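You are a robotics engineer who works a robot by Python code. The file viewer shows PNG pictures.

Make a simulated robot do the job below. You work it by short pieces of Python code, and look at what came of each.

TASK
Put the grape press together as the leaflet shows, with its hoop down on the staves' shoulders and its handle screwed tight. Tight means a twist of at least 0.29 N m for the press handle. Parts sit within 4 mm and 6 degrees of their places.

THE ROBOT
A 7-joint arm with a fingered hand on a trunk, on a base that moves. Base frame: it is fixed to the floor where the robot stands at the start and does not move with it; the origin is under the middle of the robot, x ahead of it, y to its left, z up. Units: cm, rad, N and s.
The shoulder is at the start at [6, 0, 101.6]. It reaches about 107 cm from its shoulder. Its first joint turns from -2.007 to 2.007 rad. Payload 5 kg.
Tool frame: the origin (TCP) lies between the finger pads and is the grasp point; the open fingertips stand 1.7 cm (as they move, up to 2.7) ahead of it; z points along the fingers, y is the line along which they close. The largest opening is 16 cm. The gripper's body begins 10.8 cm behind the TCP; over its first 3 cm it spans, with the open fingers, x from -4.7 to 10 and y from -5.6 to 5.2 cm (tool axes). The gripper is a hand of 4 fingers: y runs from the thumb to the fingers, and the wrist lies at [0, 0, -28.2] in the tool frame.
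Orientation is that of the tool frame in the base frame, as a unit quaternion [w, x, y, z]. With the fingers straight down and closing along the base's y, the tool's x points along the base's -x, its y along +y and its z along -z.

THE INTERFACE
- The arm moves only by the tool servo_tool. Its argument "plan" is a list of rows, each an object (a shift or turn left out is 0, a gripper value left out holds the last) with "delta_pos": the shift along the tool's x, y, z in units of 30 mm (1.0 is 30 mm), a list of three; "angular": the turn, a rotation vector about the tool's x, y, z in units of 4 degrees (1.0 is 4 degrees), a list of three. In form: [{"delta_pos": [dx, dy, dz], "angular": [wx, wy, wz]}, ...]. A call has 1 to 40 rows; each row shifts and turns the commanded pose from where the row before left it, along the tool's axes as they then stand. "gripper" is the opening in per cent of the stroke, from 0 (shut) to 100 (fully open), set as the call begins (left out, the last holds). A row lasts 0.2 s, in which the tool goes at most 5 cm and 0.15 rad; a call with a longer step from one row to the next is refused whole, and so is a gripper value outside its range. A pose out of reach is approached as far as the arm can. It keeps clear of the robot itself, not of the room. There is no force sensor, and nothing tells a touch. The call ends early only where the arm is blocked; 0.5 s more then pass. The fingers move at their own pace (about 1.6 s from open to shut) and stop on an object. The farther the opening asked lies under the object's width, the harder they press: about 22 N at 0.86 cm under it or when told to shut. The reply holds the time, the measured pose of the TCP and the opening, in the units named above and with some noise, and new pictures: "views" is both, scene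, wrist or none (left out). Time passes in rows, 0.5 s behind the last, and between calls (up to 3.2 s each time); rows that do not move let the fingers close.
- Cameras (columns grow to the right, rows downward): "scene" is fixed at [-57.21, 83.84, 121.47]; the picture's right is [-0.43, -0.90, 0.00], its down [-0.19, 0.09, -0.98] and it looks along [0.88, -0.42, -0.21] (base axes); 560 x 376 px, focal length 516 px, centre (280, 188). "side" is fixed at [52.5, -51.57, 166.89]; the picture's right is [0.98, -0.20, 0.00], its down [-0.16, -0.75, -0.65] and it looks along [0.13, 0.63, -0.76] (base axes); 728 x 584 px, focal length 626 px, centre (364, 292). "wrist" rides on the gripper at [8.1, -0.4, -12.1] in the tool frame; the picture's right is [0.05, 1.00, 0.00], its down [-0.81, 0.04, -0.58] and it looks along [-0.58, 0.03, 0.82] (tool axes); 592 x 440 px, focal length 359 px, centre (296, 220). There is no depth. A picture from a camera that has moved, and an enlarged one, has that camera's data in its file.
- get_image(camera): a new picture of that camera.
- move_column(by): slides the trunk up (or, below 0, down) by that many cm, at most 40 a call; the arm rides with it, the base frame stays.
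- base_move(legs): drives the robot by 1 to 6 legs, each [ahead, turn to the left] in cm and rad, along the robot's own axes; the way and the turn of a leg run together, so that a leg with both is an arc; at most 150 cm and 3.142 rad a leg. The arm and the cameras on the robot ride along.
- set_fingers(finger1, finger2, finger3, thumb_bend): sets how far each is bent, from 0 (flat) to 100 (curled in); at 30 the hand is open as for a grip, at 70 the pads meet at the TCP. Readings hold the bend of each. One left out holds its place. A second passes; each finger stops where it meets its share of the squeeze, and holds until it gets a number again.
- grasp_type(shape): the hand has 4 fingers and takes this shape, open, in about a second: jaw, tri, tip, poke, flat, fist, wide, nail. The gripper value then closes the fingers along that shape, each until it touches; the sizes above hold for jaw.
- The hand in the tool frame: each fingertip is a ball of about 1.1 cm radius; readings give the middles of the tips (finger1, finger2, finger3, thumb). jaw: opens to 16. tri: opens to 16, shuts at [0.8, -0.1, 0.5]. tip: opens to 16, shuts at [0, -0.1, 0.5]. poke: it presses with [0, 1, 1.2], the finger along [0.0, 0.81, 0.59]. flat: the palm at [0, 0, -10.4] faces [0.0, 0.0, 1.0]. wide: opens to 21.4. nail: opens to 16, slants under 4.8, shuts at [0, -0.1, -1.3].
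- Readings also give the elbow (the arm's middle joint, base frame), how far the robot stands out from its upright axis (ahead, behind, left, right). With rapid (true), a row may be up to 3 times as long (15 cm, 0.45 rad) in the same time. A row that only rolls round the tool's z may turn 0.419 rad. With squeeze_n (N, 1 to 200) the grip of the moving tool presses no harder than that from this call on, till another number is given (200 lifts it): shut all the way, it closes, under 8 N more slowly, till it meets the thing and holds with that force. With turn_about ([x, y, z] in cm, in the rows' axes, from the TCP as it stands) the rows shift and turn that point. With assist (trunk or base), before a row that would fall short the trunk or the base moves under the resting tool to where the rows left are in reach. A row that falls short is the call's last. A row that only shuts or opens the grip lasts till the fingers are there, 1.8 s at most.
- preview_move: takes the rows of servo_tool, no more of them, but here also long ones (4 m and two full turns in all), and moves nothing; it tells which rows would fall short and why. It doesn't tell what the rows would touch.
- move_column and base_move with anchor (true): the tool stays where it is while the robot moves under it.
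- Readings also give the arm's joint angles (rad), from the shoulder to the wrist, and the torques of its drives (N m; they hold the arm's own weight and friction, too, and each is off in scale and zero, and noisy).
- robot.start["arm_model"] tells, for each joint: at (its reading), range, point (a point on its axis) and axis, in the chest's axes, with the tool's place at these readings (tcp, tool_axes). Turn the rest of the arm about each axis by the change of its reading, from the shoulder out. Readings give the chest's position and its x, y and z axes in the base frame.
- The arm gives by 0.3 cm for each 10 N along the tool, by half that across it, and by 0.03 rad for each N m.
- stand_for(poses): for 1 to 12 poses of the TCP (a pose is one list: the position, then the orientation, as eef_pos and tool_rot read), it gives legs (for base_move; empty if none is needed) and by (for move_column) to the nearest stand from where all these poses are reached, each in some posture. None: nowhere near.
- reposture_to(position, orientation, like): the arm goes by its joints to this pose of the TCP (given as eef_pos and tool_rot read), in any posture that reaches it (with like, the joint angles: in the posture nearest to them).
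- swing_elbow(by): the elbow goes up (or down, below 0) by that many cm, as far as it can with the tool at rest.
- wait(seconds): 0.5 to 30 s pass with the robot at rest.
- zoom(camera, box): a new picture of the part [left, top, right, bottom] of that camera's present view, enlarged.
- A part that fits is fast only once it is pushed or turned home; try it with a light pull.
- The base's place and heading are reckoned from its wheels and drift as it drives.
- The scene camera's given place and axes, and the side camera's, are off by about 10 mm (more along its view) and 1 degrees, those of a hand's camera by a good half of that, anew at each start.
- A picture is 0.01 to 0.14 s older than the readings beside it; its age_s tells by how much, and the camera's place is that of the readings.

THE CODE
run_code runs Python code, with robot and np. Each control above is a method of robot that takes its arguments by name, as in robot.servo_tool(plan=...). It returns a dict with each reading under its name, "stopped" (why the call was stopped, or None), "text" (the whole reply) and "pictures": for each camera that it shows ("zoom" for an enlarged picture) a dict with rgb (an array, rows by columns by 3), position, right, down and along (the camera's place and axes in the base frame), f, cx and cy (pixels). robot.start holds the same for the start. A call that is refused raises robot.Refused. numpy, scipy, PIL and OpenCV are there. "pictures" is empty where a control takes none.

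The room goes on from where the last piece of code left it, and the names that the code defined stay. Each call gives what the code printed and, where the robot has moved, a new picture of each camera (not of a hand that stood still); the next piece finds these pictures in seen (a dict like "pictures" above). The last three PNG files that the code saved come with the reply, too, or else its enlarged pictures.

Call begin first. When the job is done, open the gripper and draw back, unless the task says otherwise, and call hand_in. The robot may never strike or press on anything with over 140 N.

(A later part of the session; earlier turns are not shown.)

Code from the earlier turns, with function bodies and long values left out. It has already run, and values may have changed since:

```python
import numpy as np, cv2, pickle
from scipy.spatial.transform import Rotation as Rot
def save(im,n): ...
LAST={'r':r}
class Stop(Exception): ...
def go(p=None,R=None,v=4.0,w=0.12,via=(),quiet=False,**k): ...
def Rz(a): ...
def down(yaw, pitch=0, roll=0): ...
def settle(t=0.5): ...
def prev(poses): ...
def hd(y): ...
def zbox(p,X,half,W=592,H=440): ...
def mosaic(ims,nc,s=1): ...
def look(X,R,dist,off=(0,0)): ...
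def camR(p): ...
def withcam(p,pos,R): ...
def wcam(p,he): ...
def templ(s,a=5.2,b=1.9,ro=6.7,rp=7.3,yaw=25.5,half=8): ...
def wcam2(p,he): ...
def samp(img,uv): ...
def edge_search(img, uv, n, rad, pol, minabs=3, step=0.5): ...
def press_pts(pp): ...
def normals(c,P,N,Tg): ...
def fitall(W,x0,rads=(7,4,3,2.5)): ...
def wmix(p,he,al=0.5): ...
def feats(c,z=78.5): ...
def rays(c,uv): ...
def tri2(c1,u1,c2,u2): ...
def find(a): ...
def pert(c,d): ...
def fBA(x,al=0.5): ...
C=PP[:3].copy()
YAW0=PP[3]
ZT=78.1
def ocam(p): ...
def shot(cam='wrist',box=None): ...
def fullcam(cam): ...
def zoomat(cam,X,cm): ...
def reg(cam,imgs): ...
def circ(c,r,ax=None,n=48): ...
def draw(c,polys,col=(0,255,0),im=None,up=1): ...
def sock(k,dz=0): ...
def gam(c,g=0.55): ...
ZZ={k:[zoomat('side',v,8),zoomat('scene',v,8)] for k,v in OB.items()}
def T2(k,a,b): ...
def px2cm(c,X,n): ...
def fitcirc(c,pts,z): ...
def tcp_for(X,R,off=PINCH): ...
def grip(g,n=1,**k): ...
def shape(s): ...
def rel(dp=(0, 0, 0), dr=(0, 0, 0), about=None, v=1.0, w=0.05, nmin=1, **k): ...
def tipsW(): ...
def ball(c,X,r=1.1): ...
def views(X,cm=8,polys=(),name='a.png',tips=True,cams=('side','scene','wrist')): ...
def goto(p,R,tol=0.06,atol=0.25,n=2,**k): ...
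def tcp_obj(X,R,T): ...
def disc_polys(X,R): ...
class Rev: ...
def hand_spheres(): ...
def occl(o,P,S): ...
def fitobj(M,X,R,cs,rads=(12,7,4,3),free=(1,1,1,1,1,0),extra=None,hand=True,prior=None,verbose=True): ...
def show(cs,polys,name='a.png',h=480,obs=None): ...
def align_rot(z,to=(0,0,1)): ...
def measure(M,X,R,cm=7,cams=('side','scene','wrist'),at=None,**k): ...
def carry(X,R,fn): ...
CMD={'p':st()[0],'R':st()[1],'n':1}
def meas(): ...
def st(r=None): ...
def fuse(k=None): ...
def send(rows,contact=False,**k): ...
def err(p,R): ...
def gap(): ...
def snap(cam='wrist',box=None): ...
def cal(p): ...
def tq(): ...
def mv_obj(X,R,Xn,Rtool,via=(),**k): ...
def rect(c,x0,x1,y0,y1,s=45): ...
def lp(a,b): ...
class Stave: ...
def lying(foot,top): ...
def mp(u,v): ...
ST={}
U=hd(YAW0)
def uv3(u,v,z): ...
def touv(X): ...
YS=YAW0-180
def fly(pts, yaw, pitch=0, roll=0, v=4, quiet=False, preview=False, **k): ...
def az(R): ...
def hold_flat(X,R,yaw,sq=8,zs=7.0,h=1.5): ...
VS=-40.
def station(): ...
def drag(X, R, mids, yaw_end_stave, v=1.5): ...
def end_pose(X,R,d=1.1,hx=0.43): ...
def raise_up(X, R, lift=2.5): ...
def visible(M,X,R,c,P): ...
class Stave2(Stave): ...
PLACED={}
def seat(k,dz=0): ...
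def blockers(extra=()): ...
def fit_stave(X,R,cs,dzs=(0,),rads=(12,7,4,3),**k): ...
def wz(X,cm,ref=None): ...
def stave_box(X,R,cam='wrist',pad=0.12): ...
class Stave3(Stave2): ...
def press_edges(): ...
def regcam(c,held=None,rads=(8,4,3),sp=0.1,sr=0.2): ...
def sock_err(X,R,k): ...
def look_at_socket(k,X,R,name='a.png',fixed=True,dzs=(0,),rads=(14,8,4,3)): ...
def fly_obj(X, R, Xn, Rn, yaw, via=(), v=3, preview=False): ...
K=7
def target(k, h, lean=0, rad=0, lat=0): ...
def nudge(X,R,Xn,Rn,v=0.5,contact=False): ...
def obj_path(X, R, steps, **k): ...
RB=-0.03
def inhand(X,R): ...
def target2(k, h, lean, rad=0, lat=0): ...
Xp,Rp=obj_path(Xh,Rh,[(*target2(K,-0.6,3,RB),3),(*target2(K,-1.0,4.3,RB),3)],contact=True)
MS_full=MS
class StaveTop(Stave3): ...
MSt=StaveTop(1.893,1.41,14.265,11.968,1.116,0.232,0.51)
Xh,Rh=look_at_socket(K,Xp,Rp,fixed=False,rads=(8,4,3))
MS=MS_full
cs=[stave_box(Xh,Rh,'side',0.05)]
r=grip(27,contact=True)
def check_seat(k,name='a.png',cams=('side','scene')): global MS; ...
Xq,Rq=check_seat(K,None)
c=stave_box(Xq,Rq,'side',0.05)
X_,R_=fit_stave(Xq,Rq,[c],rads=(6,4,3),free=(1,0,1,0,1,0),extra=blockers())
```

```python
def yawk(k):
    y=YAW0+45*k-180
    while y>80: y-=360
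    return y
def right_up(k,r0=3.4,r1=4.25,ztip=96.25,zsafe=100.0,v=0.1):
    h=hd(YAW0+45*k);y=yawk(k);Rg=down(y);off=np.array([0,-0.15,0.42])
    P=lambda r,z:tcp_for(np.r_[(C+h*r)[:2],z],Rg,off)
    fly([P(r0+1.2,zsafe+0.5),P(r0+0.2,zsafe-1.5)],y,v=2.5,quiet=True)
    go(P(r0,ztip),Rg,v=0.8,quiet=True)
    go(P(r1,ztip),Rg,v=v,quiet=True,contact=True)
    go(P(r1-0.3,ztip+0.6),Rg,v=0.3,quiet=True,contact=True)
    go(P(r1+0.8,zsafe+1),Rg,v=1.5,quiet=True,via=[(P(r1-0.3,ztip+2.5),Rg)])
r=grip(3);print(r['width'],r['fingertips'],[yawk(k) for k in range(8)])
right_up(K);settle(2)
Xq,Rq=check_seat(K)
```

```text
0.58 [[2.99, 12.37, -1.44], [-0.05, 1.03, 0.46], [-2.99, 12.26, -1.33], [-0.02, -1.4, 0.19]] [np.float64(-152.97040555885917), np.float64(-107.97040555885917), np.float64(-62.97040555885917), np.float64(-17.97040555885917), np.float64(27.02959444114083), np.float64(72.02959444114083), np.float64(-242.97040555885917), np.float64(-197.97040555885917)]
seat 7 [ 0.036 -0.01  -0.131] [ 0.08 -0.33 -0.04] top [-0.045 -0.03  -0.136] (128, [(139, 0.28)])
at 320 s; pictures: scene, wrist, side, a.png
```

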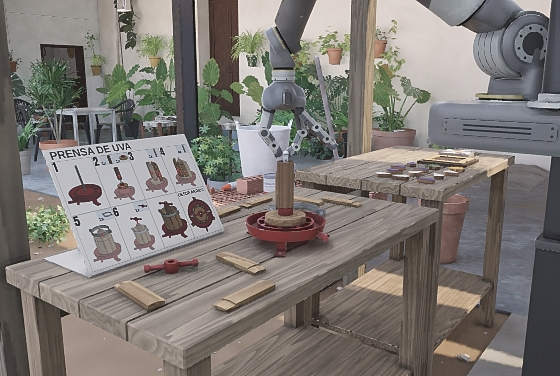

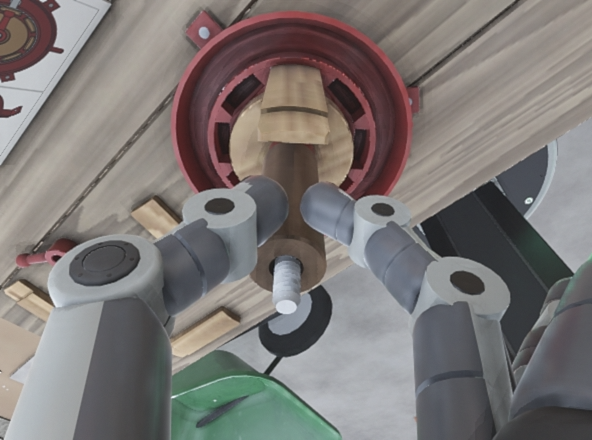

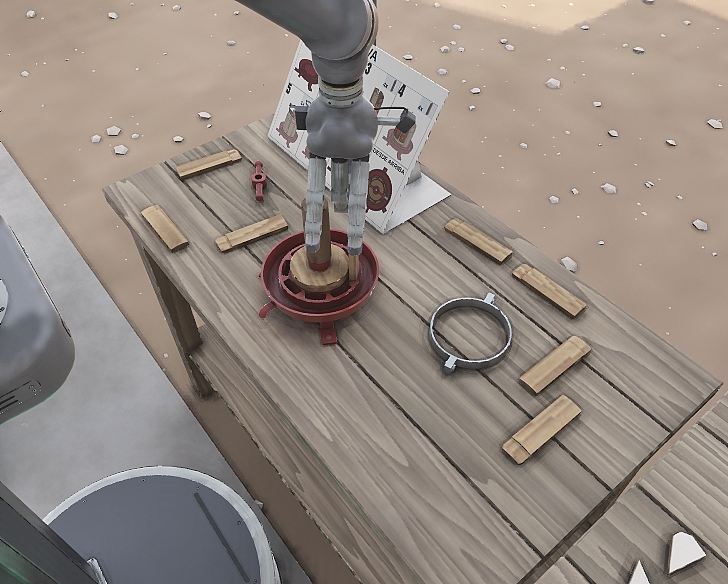

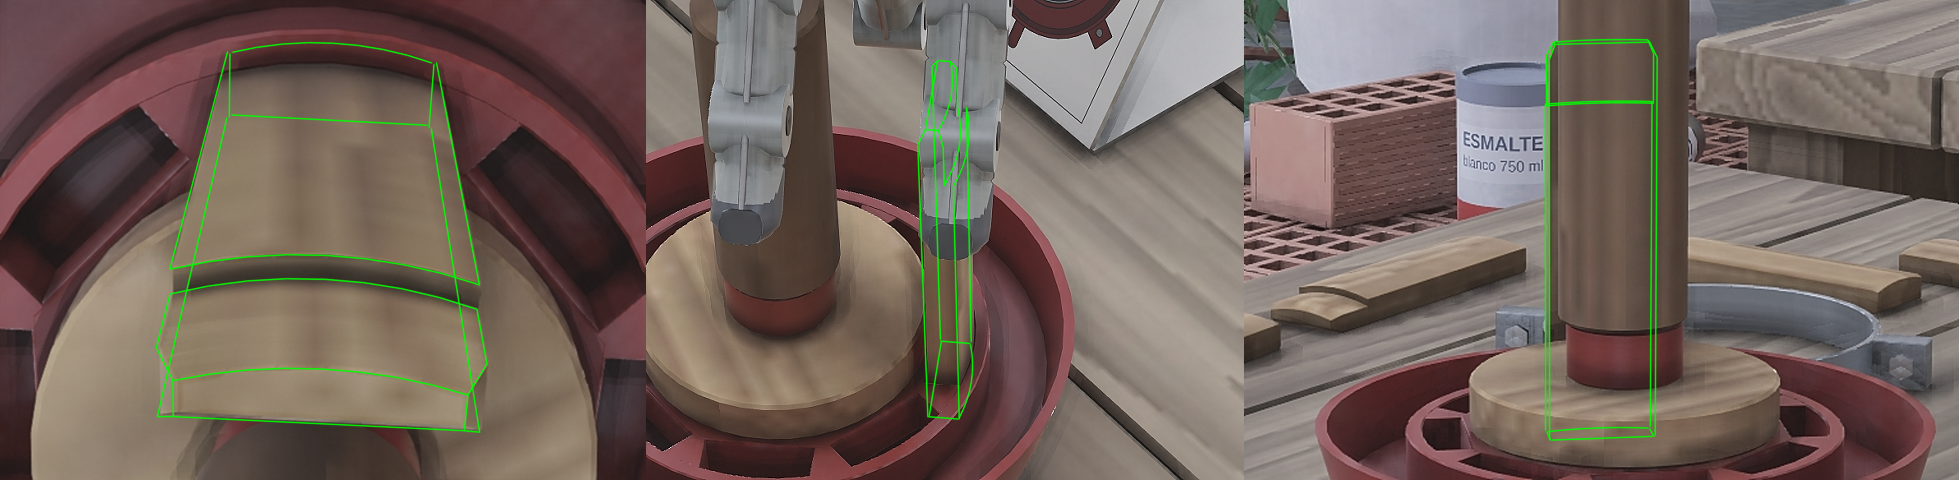

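```python
PLACED[7]=seat(7)
fly([st()[0]+[0,0,5],uv3(68,-40,100)],-153)
shape('jaw');grip(30)
a=shot('side',[500,360,728,584]);b=shot('scene',[280,130,520,290])
lines=lambda z:[np.array([uv3(50,v,z),uv3(105,v,z)]) for v in(-56,-58,-60)]
im1=draw(a,lines(78.1));im1=draw(a,lines(84),(255,0,0),im1)
im2=draw(b,lines(78.1),up=584/376);im2=draw(b,lines(84),(255,0,0),im2,584/376)
save(mosaic([im1,im2],2),'a.png')
```

```text
at [ 67.867 -40.215  99.96 ] gap [-0.02 -0.22 -0.03 -0.02  0.1   0.16] q [-0.02  0.94 -0.75  1.51  0.4   1.16  0.29] w 0.52 cz 126.7
at 327 s; pictures: scene, wrist, side, a.png
```

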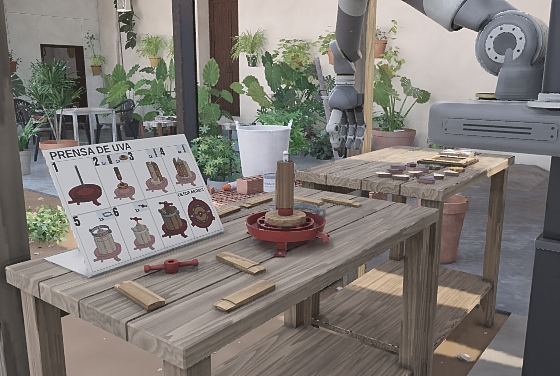

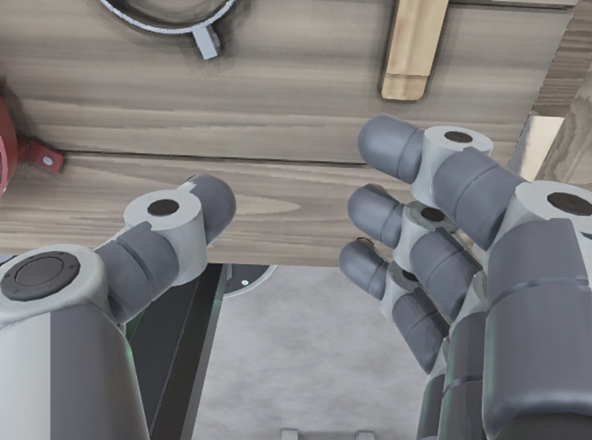

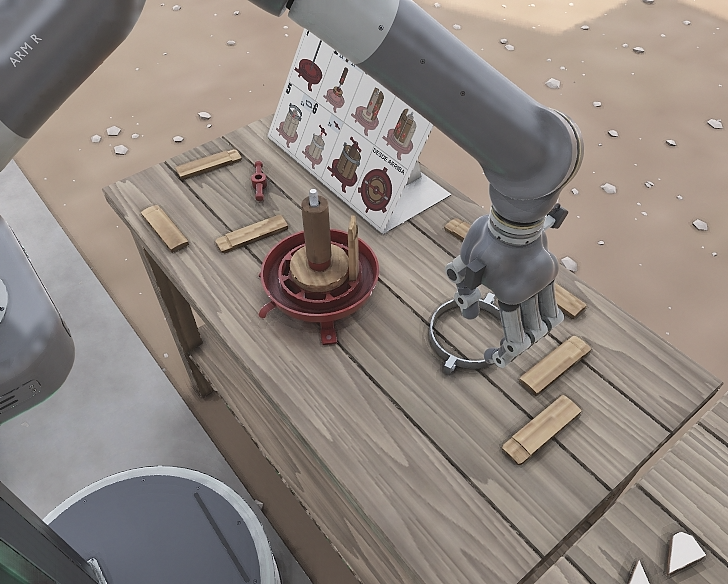

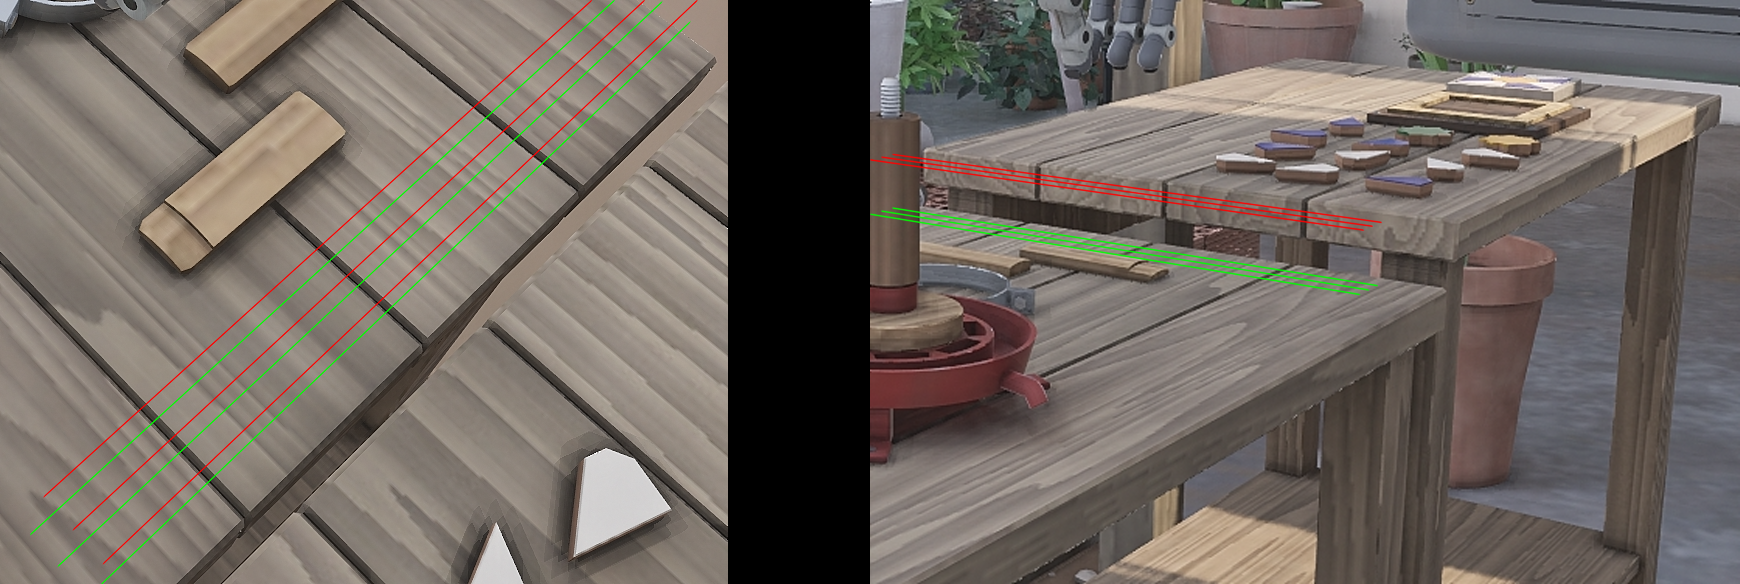

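```python
FLAT=(0,1,1,1,0,0)
def meas_flat(X,R,cams=('side','scene','wrist'),rads=(14,8,5,3),free=FLAT):
    cs=[stave_box(X,R,c) for c in cams];X,R=fit_stave(X,R,cs,rads=rads,free=free,extra=blockers());print('flat',touv(X+R[:,2]*7.15),round(az(R),2),fit_stave.q);return X,R,cs
def unwrap(a,near): return a+360*np.round((near-a)/360)
def slide_to_station(X,R,mids=(),yaw=None,zs=6.5):
    yaw=unwrap(az(R),-150) if yaw is None else yaw
    mid=X+R[:,2]*zs;fly([np.r_[mid[:2],ZT+8]],yaw,quiet=True)
    X,R,cs=meas_flat(X,R,('side','wrist'))
    w=hold_flat(X,R,unwrap(az(R),yaw),zs=zs)
    if not 2.9<w<3.7: raise Stop('bad hold')
    Xs,Rs=station();ms=Xs+Rs[:,2]*7.15
    pre=ms+U*6;dy=unwrap(az(Rs)-az(R),YS-yaw)
    X,R=drag(X,R,list(mids)+[pre],dy,v=2)
    print('width',LAST['r']['width'])
    X,R,cs=meas_flat(X,R,('side','scene','wrist'))
    X,R=drag(X,R,[ms],unwrap(az(Rs)-az(R),0),v=1.2)
    grip(32,contact=True);rel([0,0,5],v=1.5);return X,R
def to_end_grasp(X,R,d=1.1):
    shape('tip');grip(33)
    fly([uv3(42,VS,87),uv3(36,VS,85),uv3(35,VS,80)],YS,-90,quiet=True)
    X,R,cs=meas_flat(X,R,('side','scene'),free=(1,1,1,1,0,0))
    pg,Rg=end_pose(X,R,d,0.36)
    go(pg-Rg[:,2]*2.5,Rg,v=1.5,quiet=True);go(pg,Rg,v=0.8);return X,R
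X,R=slide_to_station(*ST['E'])
X,R=to_end_grasp(X,R)
views(X+R[:,2]*13,4,MS.polys(X,R),'b.png');print((tipsW()-X)@R)
```

```text
flat [ 73.757 -49.582  78.1  ] -153.25 (198, [(156, 0.14), (70, 0.42)])
held 3.19 [ 2.6   2.66  2.53 -3.05] [-0.08 -0.05  0.15 -0.15  0.16 -0.16]
at [ 54.102 -40.108  80.12 ] gap [ 0.02 -0.02  0.06 -0.13 -0.19 -0.21] q [ 0.18  1.06 -0.47  1.86  0.87  0.51  0.05] w 3.18 cz 126.42
width 3.18
flat [ 53.623 -39.948  78.1  ] -153.69 (207, [(94, 0.58), (171, 0.89), (95, 0.79)])
at [ 48.045 -39.857  80.13 ] gap [-0.01  0.29  0.07 -0.19  0.05  0.16] q [ 0.34  0.99 -0.35  2.01  0.97  0.34 -0.13] w 3.22 cz 126.42
flat [ 47.437 -39.762  78.178] -152.07 (335, [(184, 0.08), (198, 0.23)])
at [ 54.8  -16.96  78.56] err [0.149 0.056 0.022] [ 0.11 -0.14 -0.03] q [ 1.65  1.72  0.06  1.75  0.95  1.8  -2.46] w 5.38 cz 126.69
[[  3.361 -12.29   15.315]
 [  0.403  -3.885  13.185]
 [ -2.689 -12.209  15.329]
 [  0.373   3.897  13.045]]
at 353 s; pictures: scene, wrist, side, b.png
```

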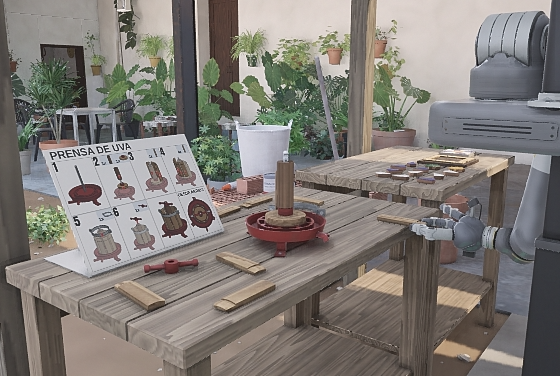

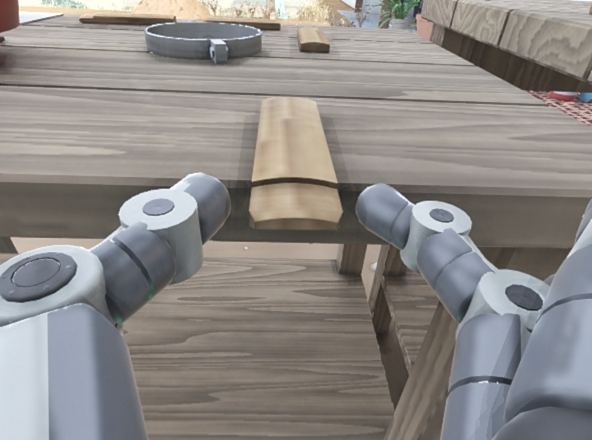

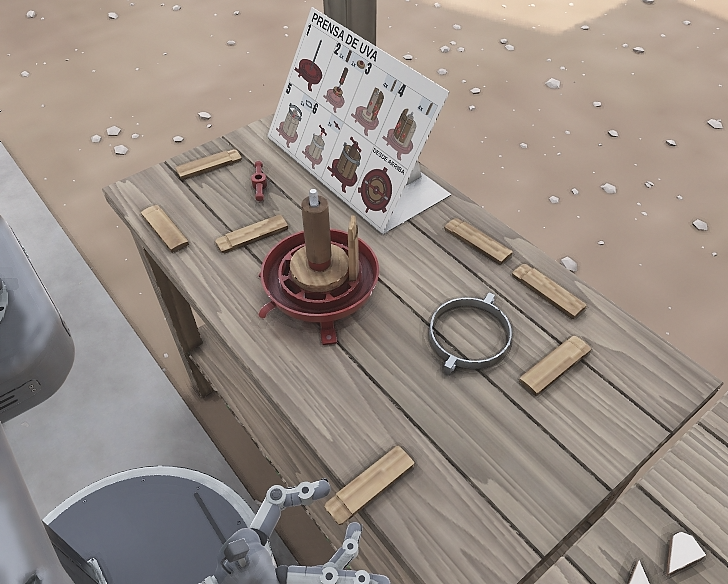

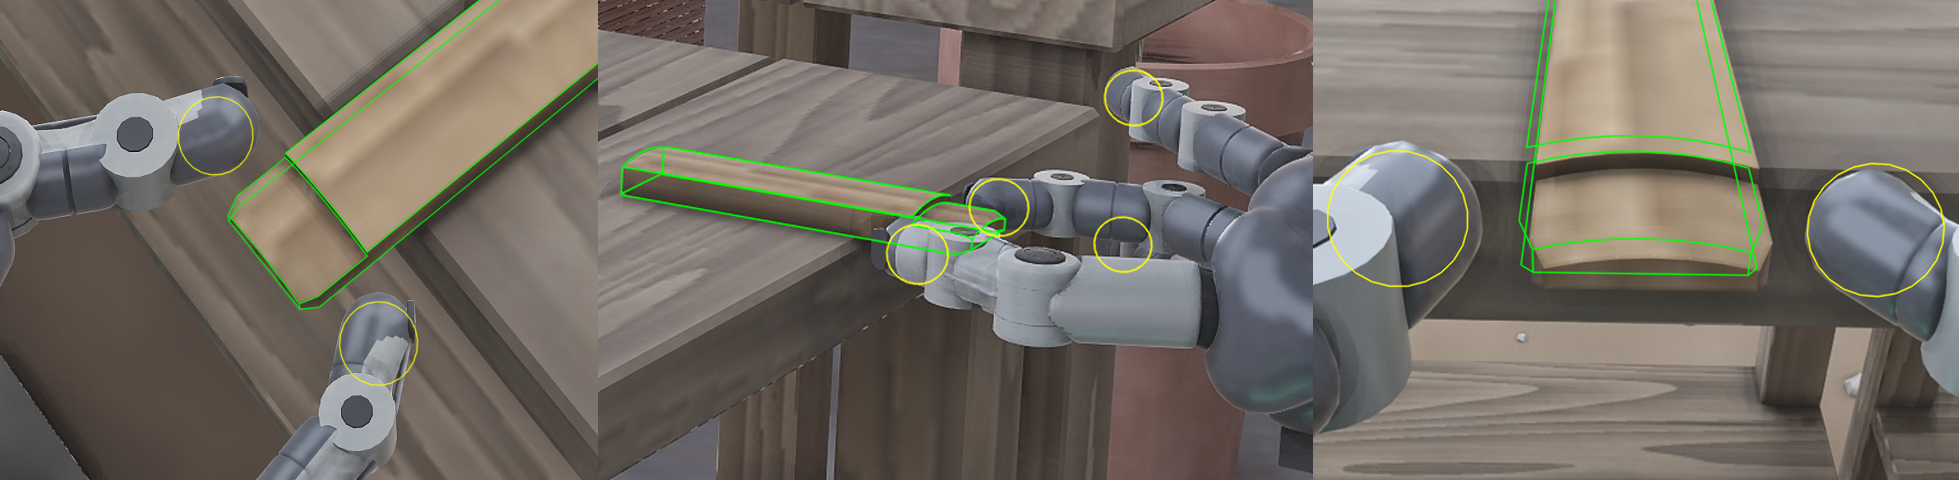

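```python
def trim_end(X,R,want=(-0.06,-0.15,0.47),n=2):
    for i in range(n):
        cw=stave_box(X,R);Xw,Rw=fit_stave(X,R,[cw],rads=(25,14,8,4,3),dzs=(-.2,0,.2));a,b=inhand(Xw,Rw);print('inhand',a,b.round(1),fit_stave.q)
        d=a-np.array(want)
        if abs(d).max()<0.07: break
        if abs(d).max()>0.6: raise Stop('trim')
        rel(st()[1]@d,v=0.3)
    return Xw,Rw
def pinch_and_raise(X,R,sq=14):
    r=grip(0,squeeze_n=sq,contact=True);r=settle(1.0);print('pinch',r['width'],r['fingertips'][1],r['fingertips'][3])
    if not 3.15<r['width']<3.65: raise Stop('pinch')
    Xp,Rp=raise_up(X,R);r=settle(0.5)
    cw=stave_box(Xp,Rp);Xw,Rw=fit_stave(Xp,Rp,[cw],dzs=(-.3,0,.3),rads=(25,14,8,4,3));a,b=inhand(Xw,Rw);print('up',r['width'],a,b.round(1),fit_stave.q)
    show([cw,stave_box(Xw,Rw,'scene')],MS.polys(Xw,Rw),'b.png');return Xw,Rw
trim_end(X,R)
Xw,Rw=pinch_and_raise(X,R)
```

```text
inhand [-0.181  0.014  0.271] [ 2.5 -0.3 -0.1] (133, [(174, 0.23)])
inhand [-0.074 -0.18   0.442] [ 2.5 -0.3 -0.1] (132, [(175, 0.24)])
pinch 3.45 [-0.09, 2.57, 0.59] [-0.03, -3.0, 0.36]
up 3.37 [ 0.018 -0.058  0.456] [ 2.9 -1.  -0.1] (140, [(161, 0.28)])
at 363 s; pictures: scene, wrist, side, b.png
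```

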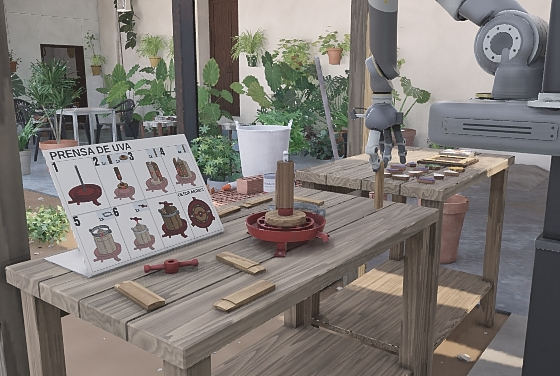

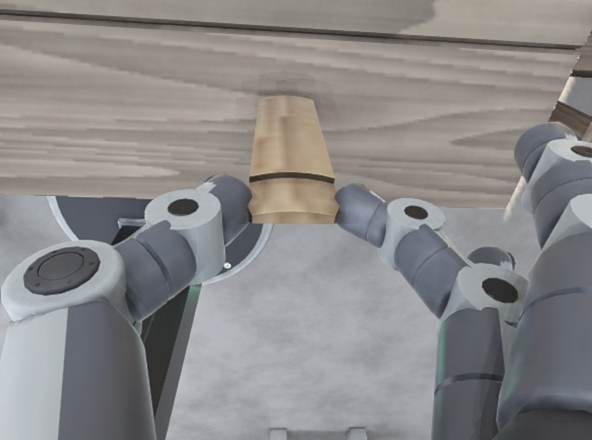

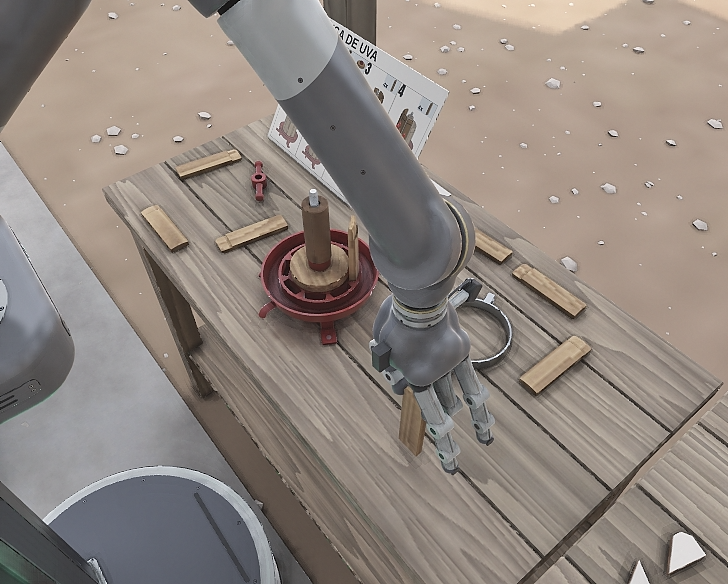

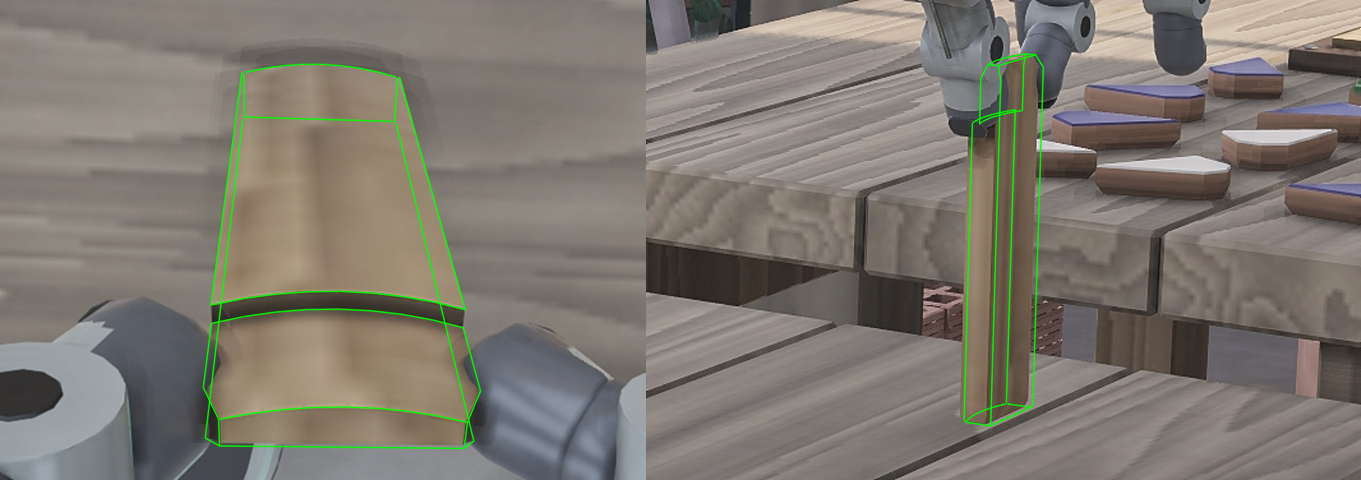

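```python
def to_socket(k,X,R,lean=0,high=True):
    Xn,Rn=target(k,2.6,lean,1.5);p=st()[0];h=hd(YAW0+45*k)
    top=np.r_[(C+h*8.5)[:2],119.5 if high else 104]
    via=[np.r_[p[:2]+(top-p)[:2]*0.15,top[2]-4],np.r_[p[:2]+(top-p)[:2]*0.4,top[2]],top]
    pv=fly(via,yawk(k),preview=True)
    if 'every' not in pv: print(pv);raise Stop('reach')
    Xp,Rp=carry(X,R,lambda:fly(via,yawk(k),v=3,quiet=True))
    Xp,Rp=obj_path(Xp,Rp,[(Xn+[0,0,(Xp[2]-Xn[2])*0.6],Rn,4),(Xn+[0,0,1],Rn,6),(Xn,Rn,2)])
    return look_at_socket(k,Xp,Rp,fixed=False,name=None)
def dip(k,X,R,lean=0,tries=3):
    for h,rad,n in ((2.2,0.3,3),(0.9,0.03,3),(0.35,RB,2)):
        Xp,Rp=obj_path(X,R,[(*target(k,h,lean,rad),n)])
        X,R=look_at_socket(k,Xp,Rp,fixed=False,name=None,rads=(12,7,4,3))
    for t in range(tries):
        e=sock_err(X,R,k)
        if abs(e[0][0])>0.6 or abs(e[0][1])>0.8: raise Stop('far off')
        Xp,Rp=obj_path(X,R,[(*target(k,0.2,lean,RB),2),(*target(k,0.15,lean,RB),1),(*target2(k,-0.45,lean,RB),3)],contact=True)
        g=gap();X,R=look_at_socket(k,Xp,Rp,fixed=False,rads=(10,6,4,3));e=sock_err(X,R,k);print('dip',g,LAST['r']['width'],inhand(X,R)[0])
        if e[0][2]<-0.3 and abs(e[0][1])<0.16 and abs(e[0][0])<0.16: return X,R
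        Xp,Rp=obj_path(X,R,[(X+[0,0,0.8],R,2)],contact=True);X,R=look_at_socket(k,Xp,Rp,fixed=False,rads=(12,7,4,3),dzs=(-.3,0))
    raise Stop('no entry')
K=1
Xh,Rh=to_socket(K,Xw,Rw)
Xh,Rh=dip(K,Xh,Rh)
```

```text
wrist [1.438 0.123 2.438] [0.37 0.2  0.23] (136, [(158, 0.28)]) (124, 0.35, array([-0.02, -0.01, -0.17]), array([0.03, 0.2 , 0.16]))
wrist [ 0.169 -0.108  2.248] [-0.21  0.15 -0.19] (138, [(159, 0.25)]) (158, 0.42, array([ 0.01, -0.06, -0.13]), array([-0.04,  0.01,  0.02]))
wrist [ 0.113 -0.118  0.917] [-0.23 -0.18 -0.19] (138, [(160, 0.26)]) (157, 0.38, array([ 0.04, -0.02, -0.08]), array([-0.02, -0.1 , -0.08]))
wrist [-0.01   0.18   0.326] [ 0.23 -0.01  0.34] (139, [(165, 0.31)]) (158, 0.41, array([-0.02,  0.01, -0.07]), array([0.06, 0.04, 0.1 ]))
wrist [-0.044 -0.042 -0.385] [-0.01  0.14 -0.11] (139, [(161, 0.3)]) (141, 0.38, array([-0.  , -0.03, -0.06]), array([-0.04,  0.04,  0.08]))
dip [-0.08  0.11 -0.1  -0.17  0.14 -0.01] 3.36 [-0.015 -0.062  0.466]
at 375 s; pictures: scene, wrist, side, a.png
```

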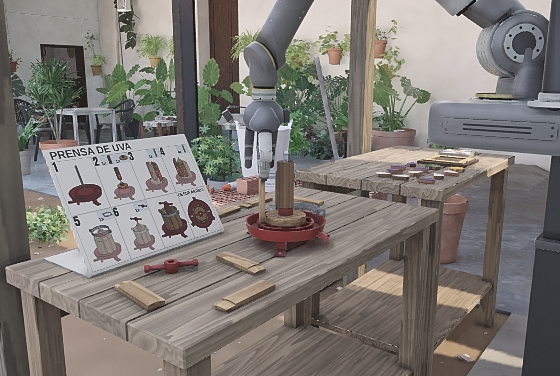

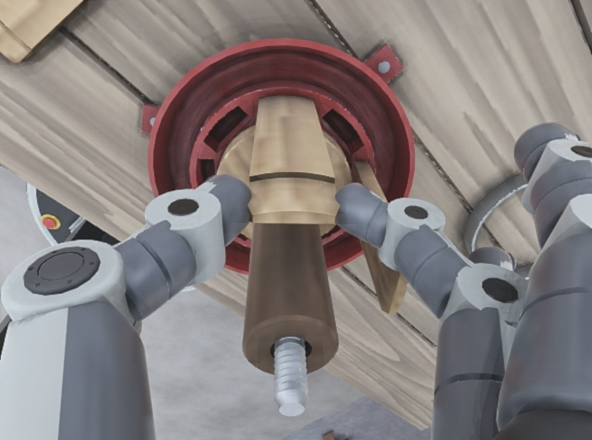

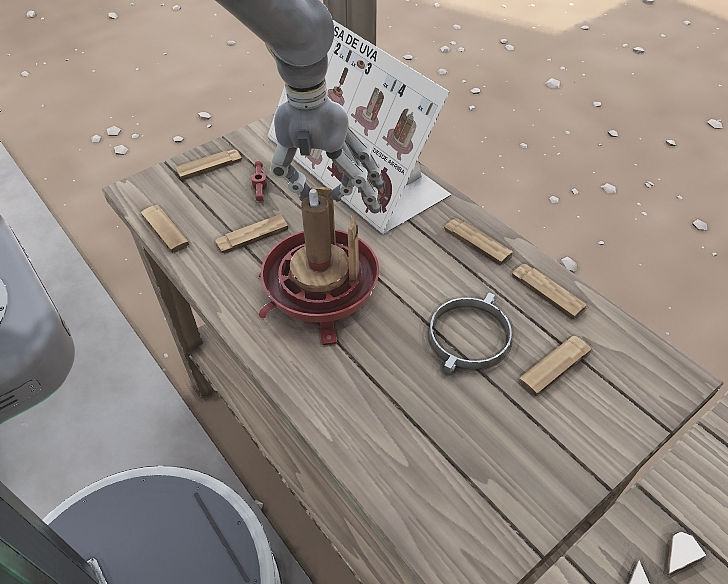

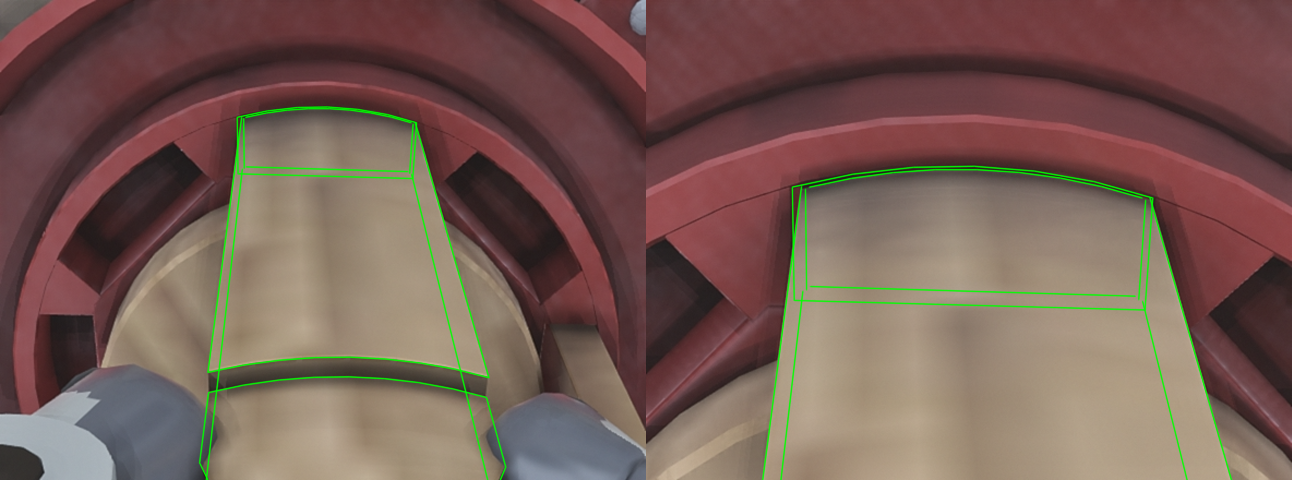

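```python
def finish(k,X,R,depth=2.05,lean=0,op=27):
    Xp,Rp=obj_path(X,R,[(*target2(k,-depth,lean,RB),max(2,int(depth/0.3)))],contact=True);print('down',gap(),LAST['r']['width'],tq())
    grip(op,contact=True);settle()
    h=hd(YAW0+45*k);rel(h*0.1+[0,0,2],v=0.7);rel([0,0,2],v=1.5);settle(1)
    X,R=check_seat(k);PLACED[k]=(X+[0,0,0.12],R);return X,R
finish(K,Xh,Rh);
```

```text
down [ 0.07 -0.04 -0.04 -0.31  0.17 -0.12] 3.36 [  0.93 -28.07  -2.51  -5.37   0.03  -0.12   0.09]
seat 1 [-0.018 -0.007 -0.126] [ 0.1  -0.47 -0.  ] top [-0.135 -0.032 -0.132] (116, [(129, 0.21)])
at 381 s; pictures: scene, wrist, side, a.png
```

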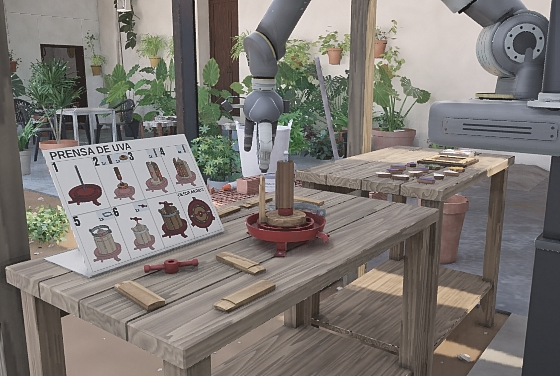

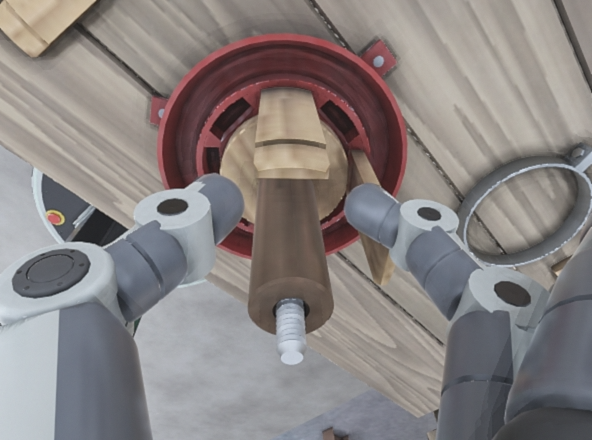

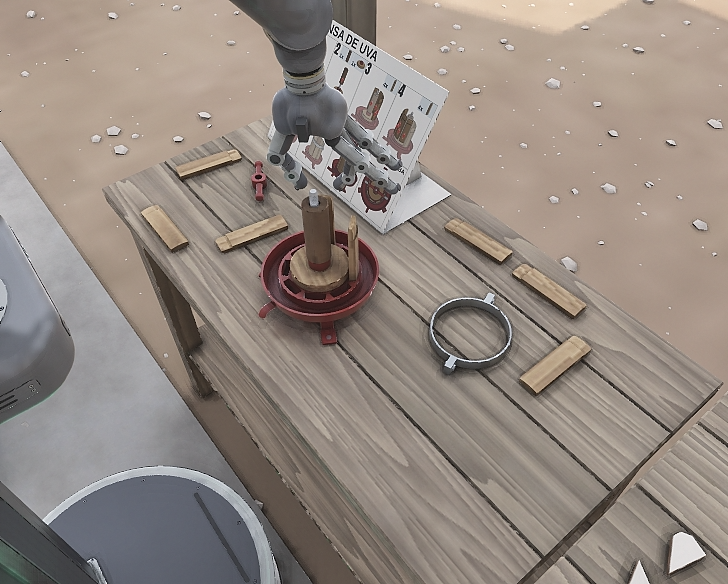

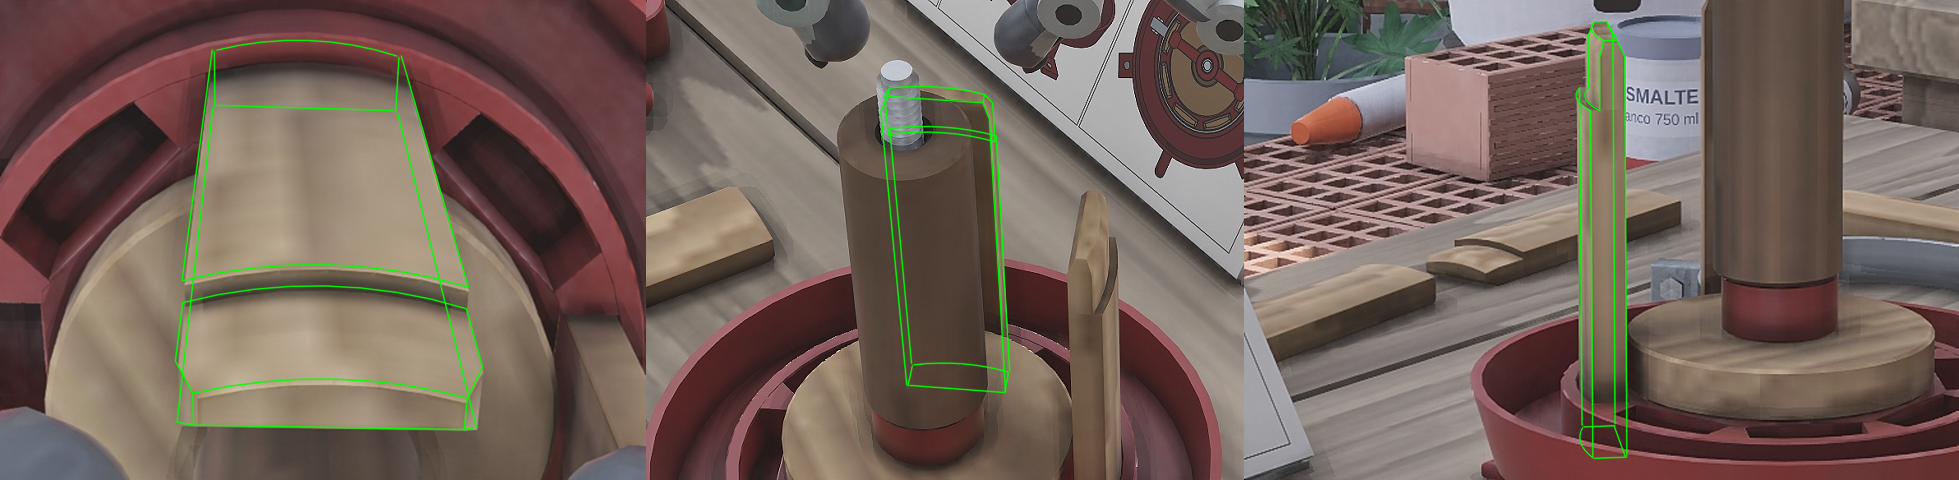

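```python
def column(by):
    r=robot.move_column(by=by,anchor=True);LAST['r']=r;print('column',r['stopped'],r['chest position'],gap());CMD['n']=1;fuse(0.5);CMD['n']=2
fly([st()[0]+[0,0,8],uv3(66,-15,108),uv3(68,-35,98)],-30)
shape('jaw');grip(30);column(-14)
X,R=ST['F'];mid=X+R[:,2]*4.5
print(fly([np.r_[mid[:2],ZT+8],np.r_[mid[:2],ZT+1.9]],az(R),preview=True))
```

```text
at [ 68.075 -34.989  97.89 ] gap [ 0.05  0.04 -0.1  -0.03 -0.1   0.18] q [ 0.28  0.78 -0.16  1.6  -0.08  0.9  -1.35] w 4.28 cz 126.56
column None [11.19, -5.73, 112.6] [ 0.04  0.08  0.07  0.06 -0.24 -0.04]
every row is in reach
at 391 s; pictures: scene, wrist, side
```

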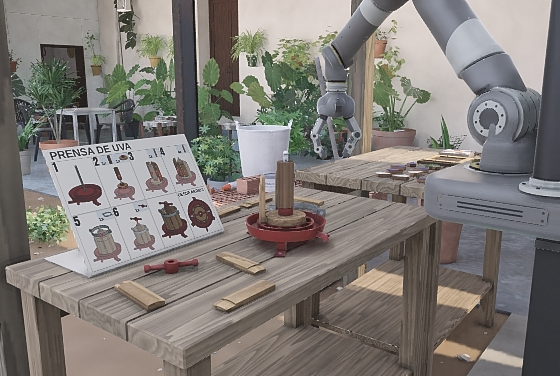

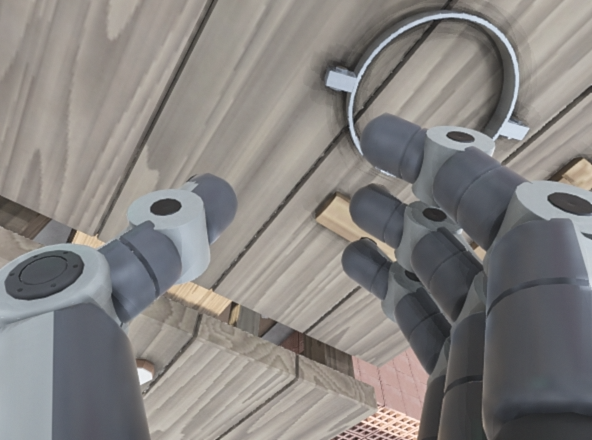

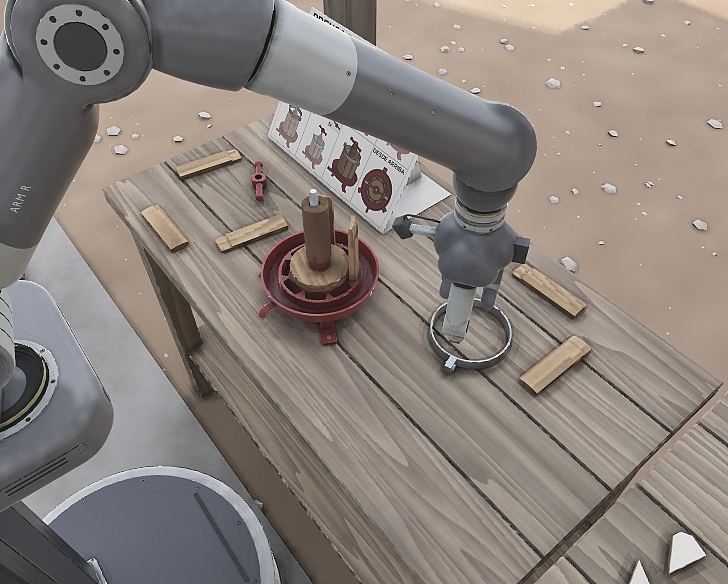

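```python
fly([np.r_[mid[:2],ZT+7]],az(R))
X,R,cs=meas_flat(X,R,('side','wrist'))
w=hold_flat(X,R,az(R),zs=4.6)
assert 2.9<w<3.7
X,R=drag(X,R,[uv3(81,-45,0),uv3(62,-47,0)],0,v=2)
X,R,cs=meas_flat(X,R,('side','scene','wrist'));print(LAST['r']['width'])
X,R=drag(X,R,[uv3(62,-46,0),uv3(61,-45,0),uv3(60,-44,0),uv3(59,-43,0),uv3(58,-42,0),uv3(57,-41,0)],-180,v=2)
X,R,cs=meas_flat(X,R,('side','scene','wrist'));print(LAST['r']['width'])
show(cs,MS.polys(X,R))
```

```text
at [ 82.165 -43.019  84.93 ] gap [-0.1   0.02 -0.11 -0.26  0.09  0.21] q [ 0.42  1.23  0.02  0.66 -0.45  1.49 -2.44] w 4.8 cz 112.61
flat [ 85.026 -43.08   78.1  ] 27.27 (108, [(103, 0.16), (83, 1.23)])
held 3.35 [ 2.62  2.58  2.64 -3.01] [-0.05 -0.05 -0.06 -0.35 -0.06 -0.09]
at [ 59.356 -46.93   80.16 ] gap [-0.1  -0.03  0.12  0.02  0.15  0.05] q [ 0.72  0.83  0.09  1.61 -0.27  0.85 -2.45] w 3.43 cz 112.54
flat [ 62.014 -47.034  78.1  ] 26.62 (165, [(38, 0.38), (122, 0.82), (125, 1.21)])
3.43
at [ 59.528 -41.158  80.15 ] gap [ 0.01 -0.07  0.11 -0.08  0.07  0.27] q [-0.01  0.91 -0.73  1.78  0.58  0.88  0.16] w 3.38 cz 112.62
flat [ 57.04  -41.152  78.1  ] -149.3 (202, [(110, 0.4), (170, 1.0), (99, 1.19)])
3.38
at 408 s; pictures: scene, wrist, side, a.png
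```

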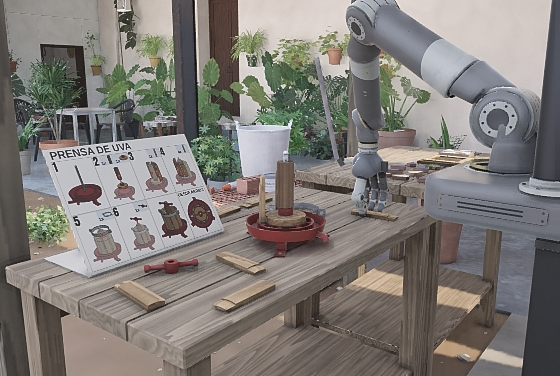

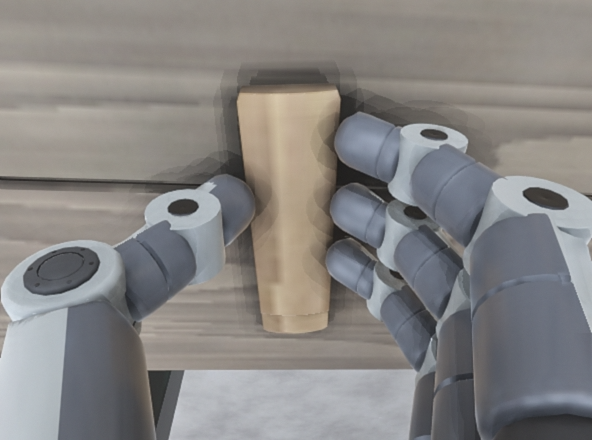

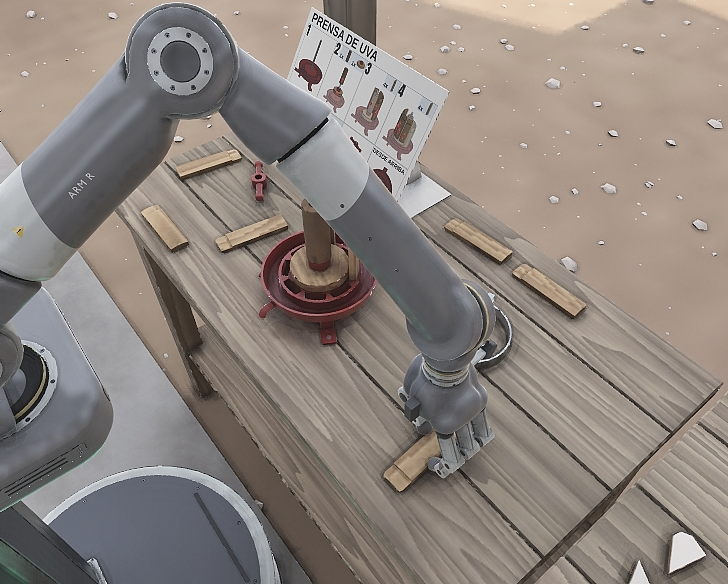

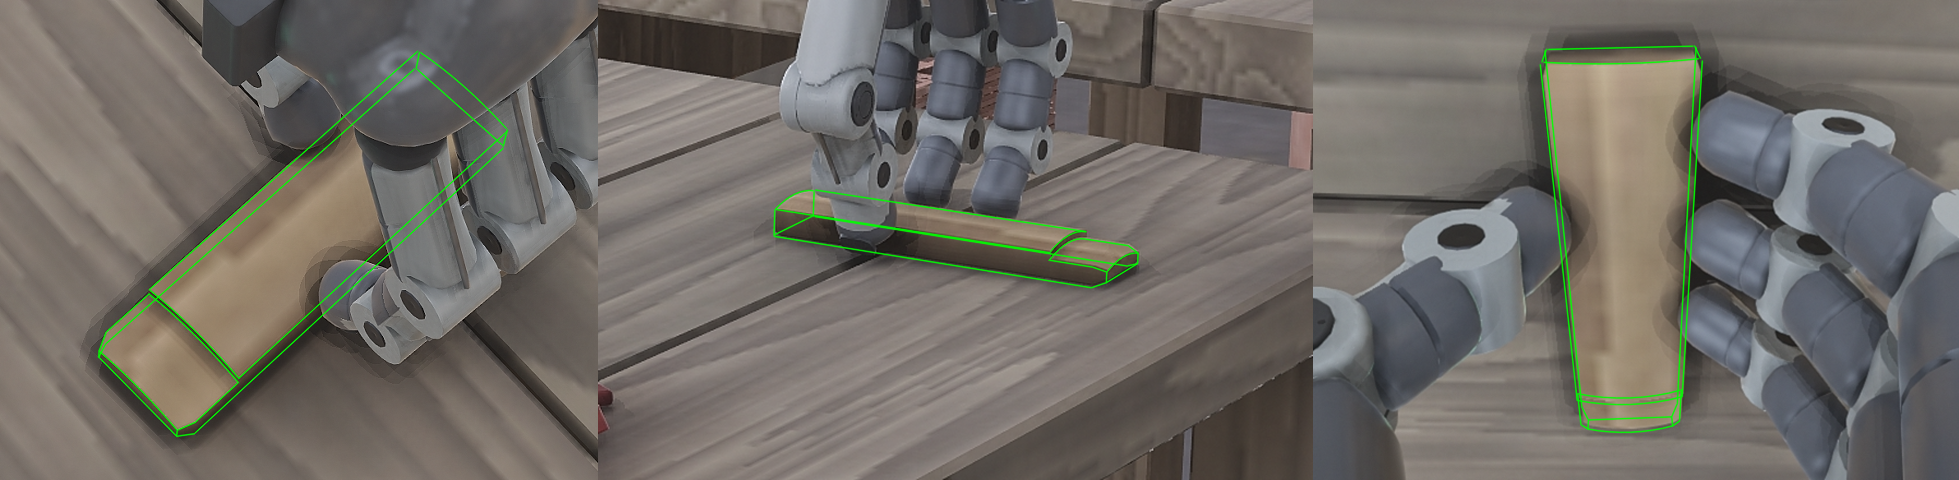

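```python
Xs,Rs=station();ms=Xs+Rs[:,2]*7.15
X,R=drag(X,R,[ms+U*3,ms],unwrap(az(Rs)-az(R),0),v=1.5)
grip(32,contact=True);rel([0,0,6],v=1.5);ST['F']=(X,R)
HO=np.array([83.1,9.285,ZT]);yH=47.7-180
fly([np.r_[HO[:2],ZT+9]],yH,gripper=100);settle(1)
class Hoop(Rev):
    def __init__(s,ro=6.9,ri=6.65,h=2.0,e=9.2,ew=0.6):
        s.ro,s.ri,s.h,s.e,s.ew=ro,ri,h,e,ew
        Rev.__init__(s,[(0,ro),(h,ro),(h,ri),(0,ri)],[],[(ri,ro,0,h)])
    def segs(s):
        S=[]
        for g in(-1,1):
            for y in(-s.ew,s.ew): S+=[[[g*(s.ro+.1),y,s.h],[g*s.e,y,s.h]],[[g*s.e,y,0],[g*s.e,y,s.h]]]
            S+=[[[g*s.e,-s.ew,s.h],[g*s.e,s.ew,s.h]]]
        return np.array(S,float)
    def inside(s,P): return Rev.inside(s,P)|((abs(P[...,0])>s.ro-.1)&(abs(P[...,0])<s.e-.03)&(abs(P[...,1])<s.ew-.03)&(P[...,2]>.03)&(P[...,2]<s.h-.03))
    def pts(s,o):
        P,T=Rev.pts(s,o);k=abs(P[:,1])>0.9;P,T=[P[k]],[T[k]]
        for a,b in s.segs(): P.append(a+(b-a)*np.linspace(.15,.85,7)[:,None]);T.append(np.tile((b-a)/np.linalg.norm(b-a),(7,1)))
        return np.vstack(P),np.vstack(T)
    def polys(s,X,R): return Rev.polys(s,X,R)+[X+q@R.T for q in s.segs()]
MH=Hoop()
cs=[zoomat('side',HO+[0,0,1],8),zoomat('wrist',HO+[0,0,1],9),ZZ['hoop'][0]]
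XH,RH=fitobj(MH,HO,Rz(47.7),cs[1:],rads=(8,5,3),free=(1,1,0,0,0,1),hand=False);print(np.degrees(np.arctan2(RH[1,0],RH[0,0])))
show(cs[1:],MH.polys(XH,RH),h=700)
```

```text
at [ 49.925 -40.11   80.11 ] gap [-0.02 -0.03  0.07  0.01 -0.22 -0.06] q [ 0.02  0.78 -0.72  2.06  0.69  0.7   0.07] w 3.39 cz 112.62
at [ 78.168 -29.574  87.04 ] gap [-0.02 -0.09 -0.05  0.18  0.29 -0.13] q [-0.12  1.01 -0.67  1.25  0.27  1.29  0.21] w 15.87 cz 112.69
fit [83.105  9.289 78.1  ] z-axis [0. 0. 1.] [(243, 1.17), (308, 0.76)]
47.70878173307035
at 417 s; pictures: scene, wrist, side, a.png
```

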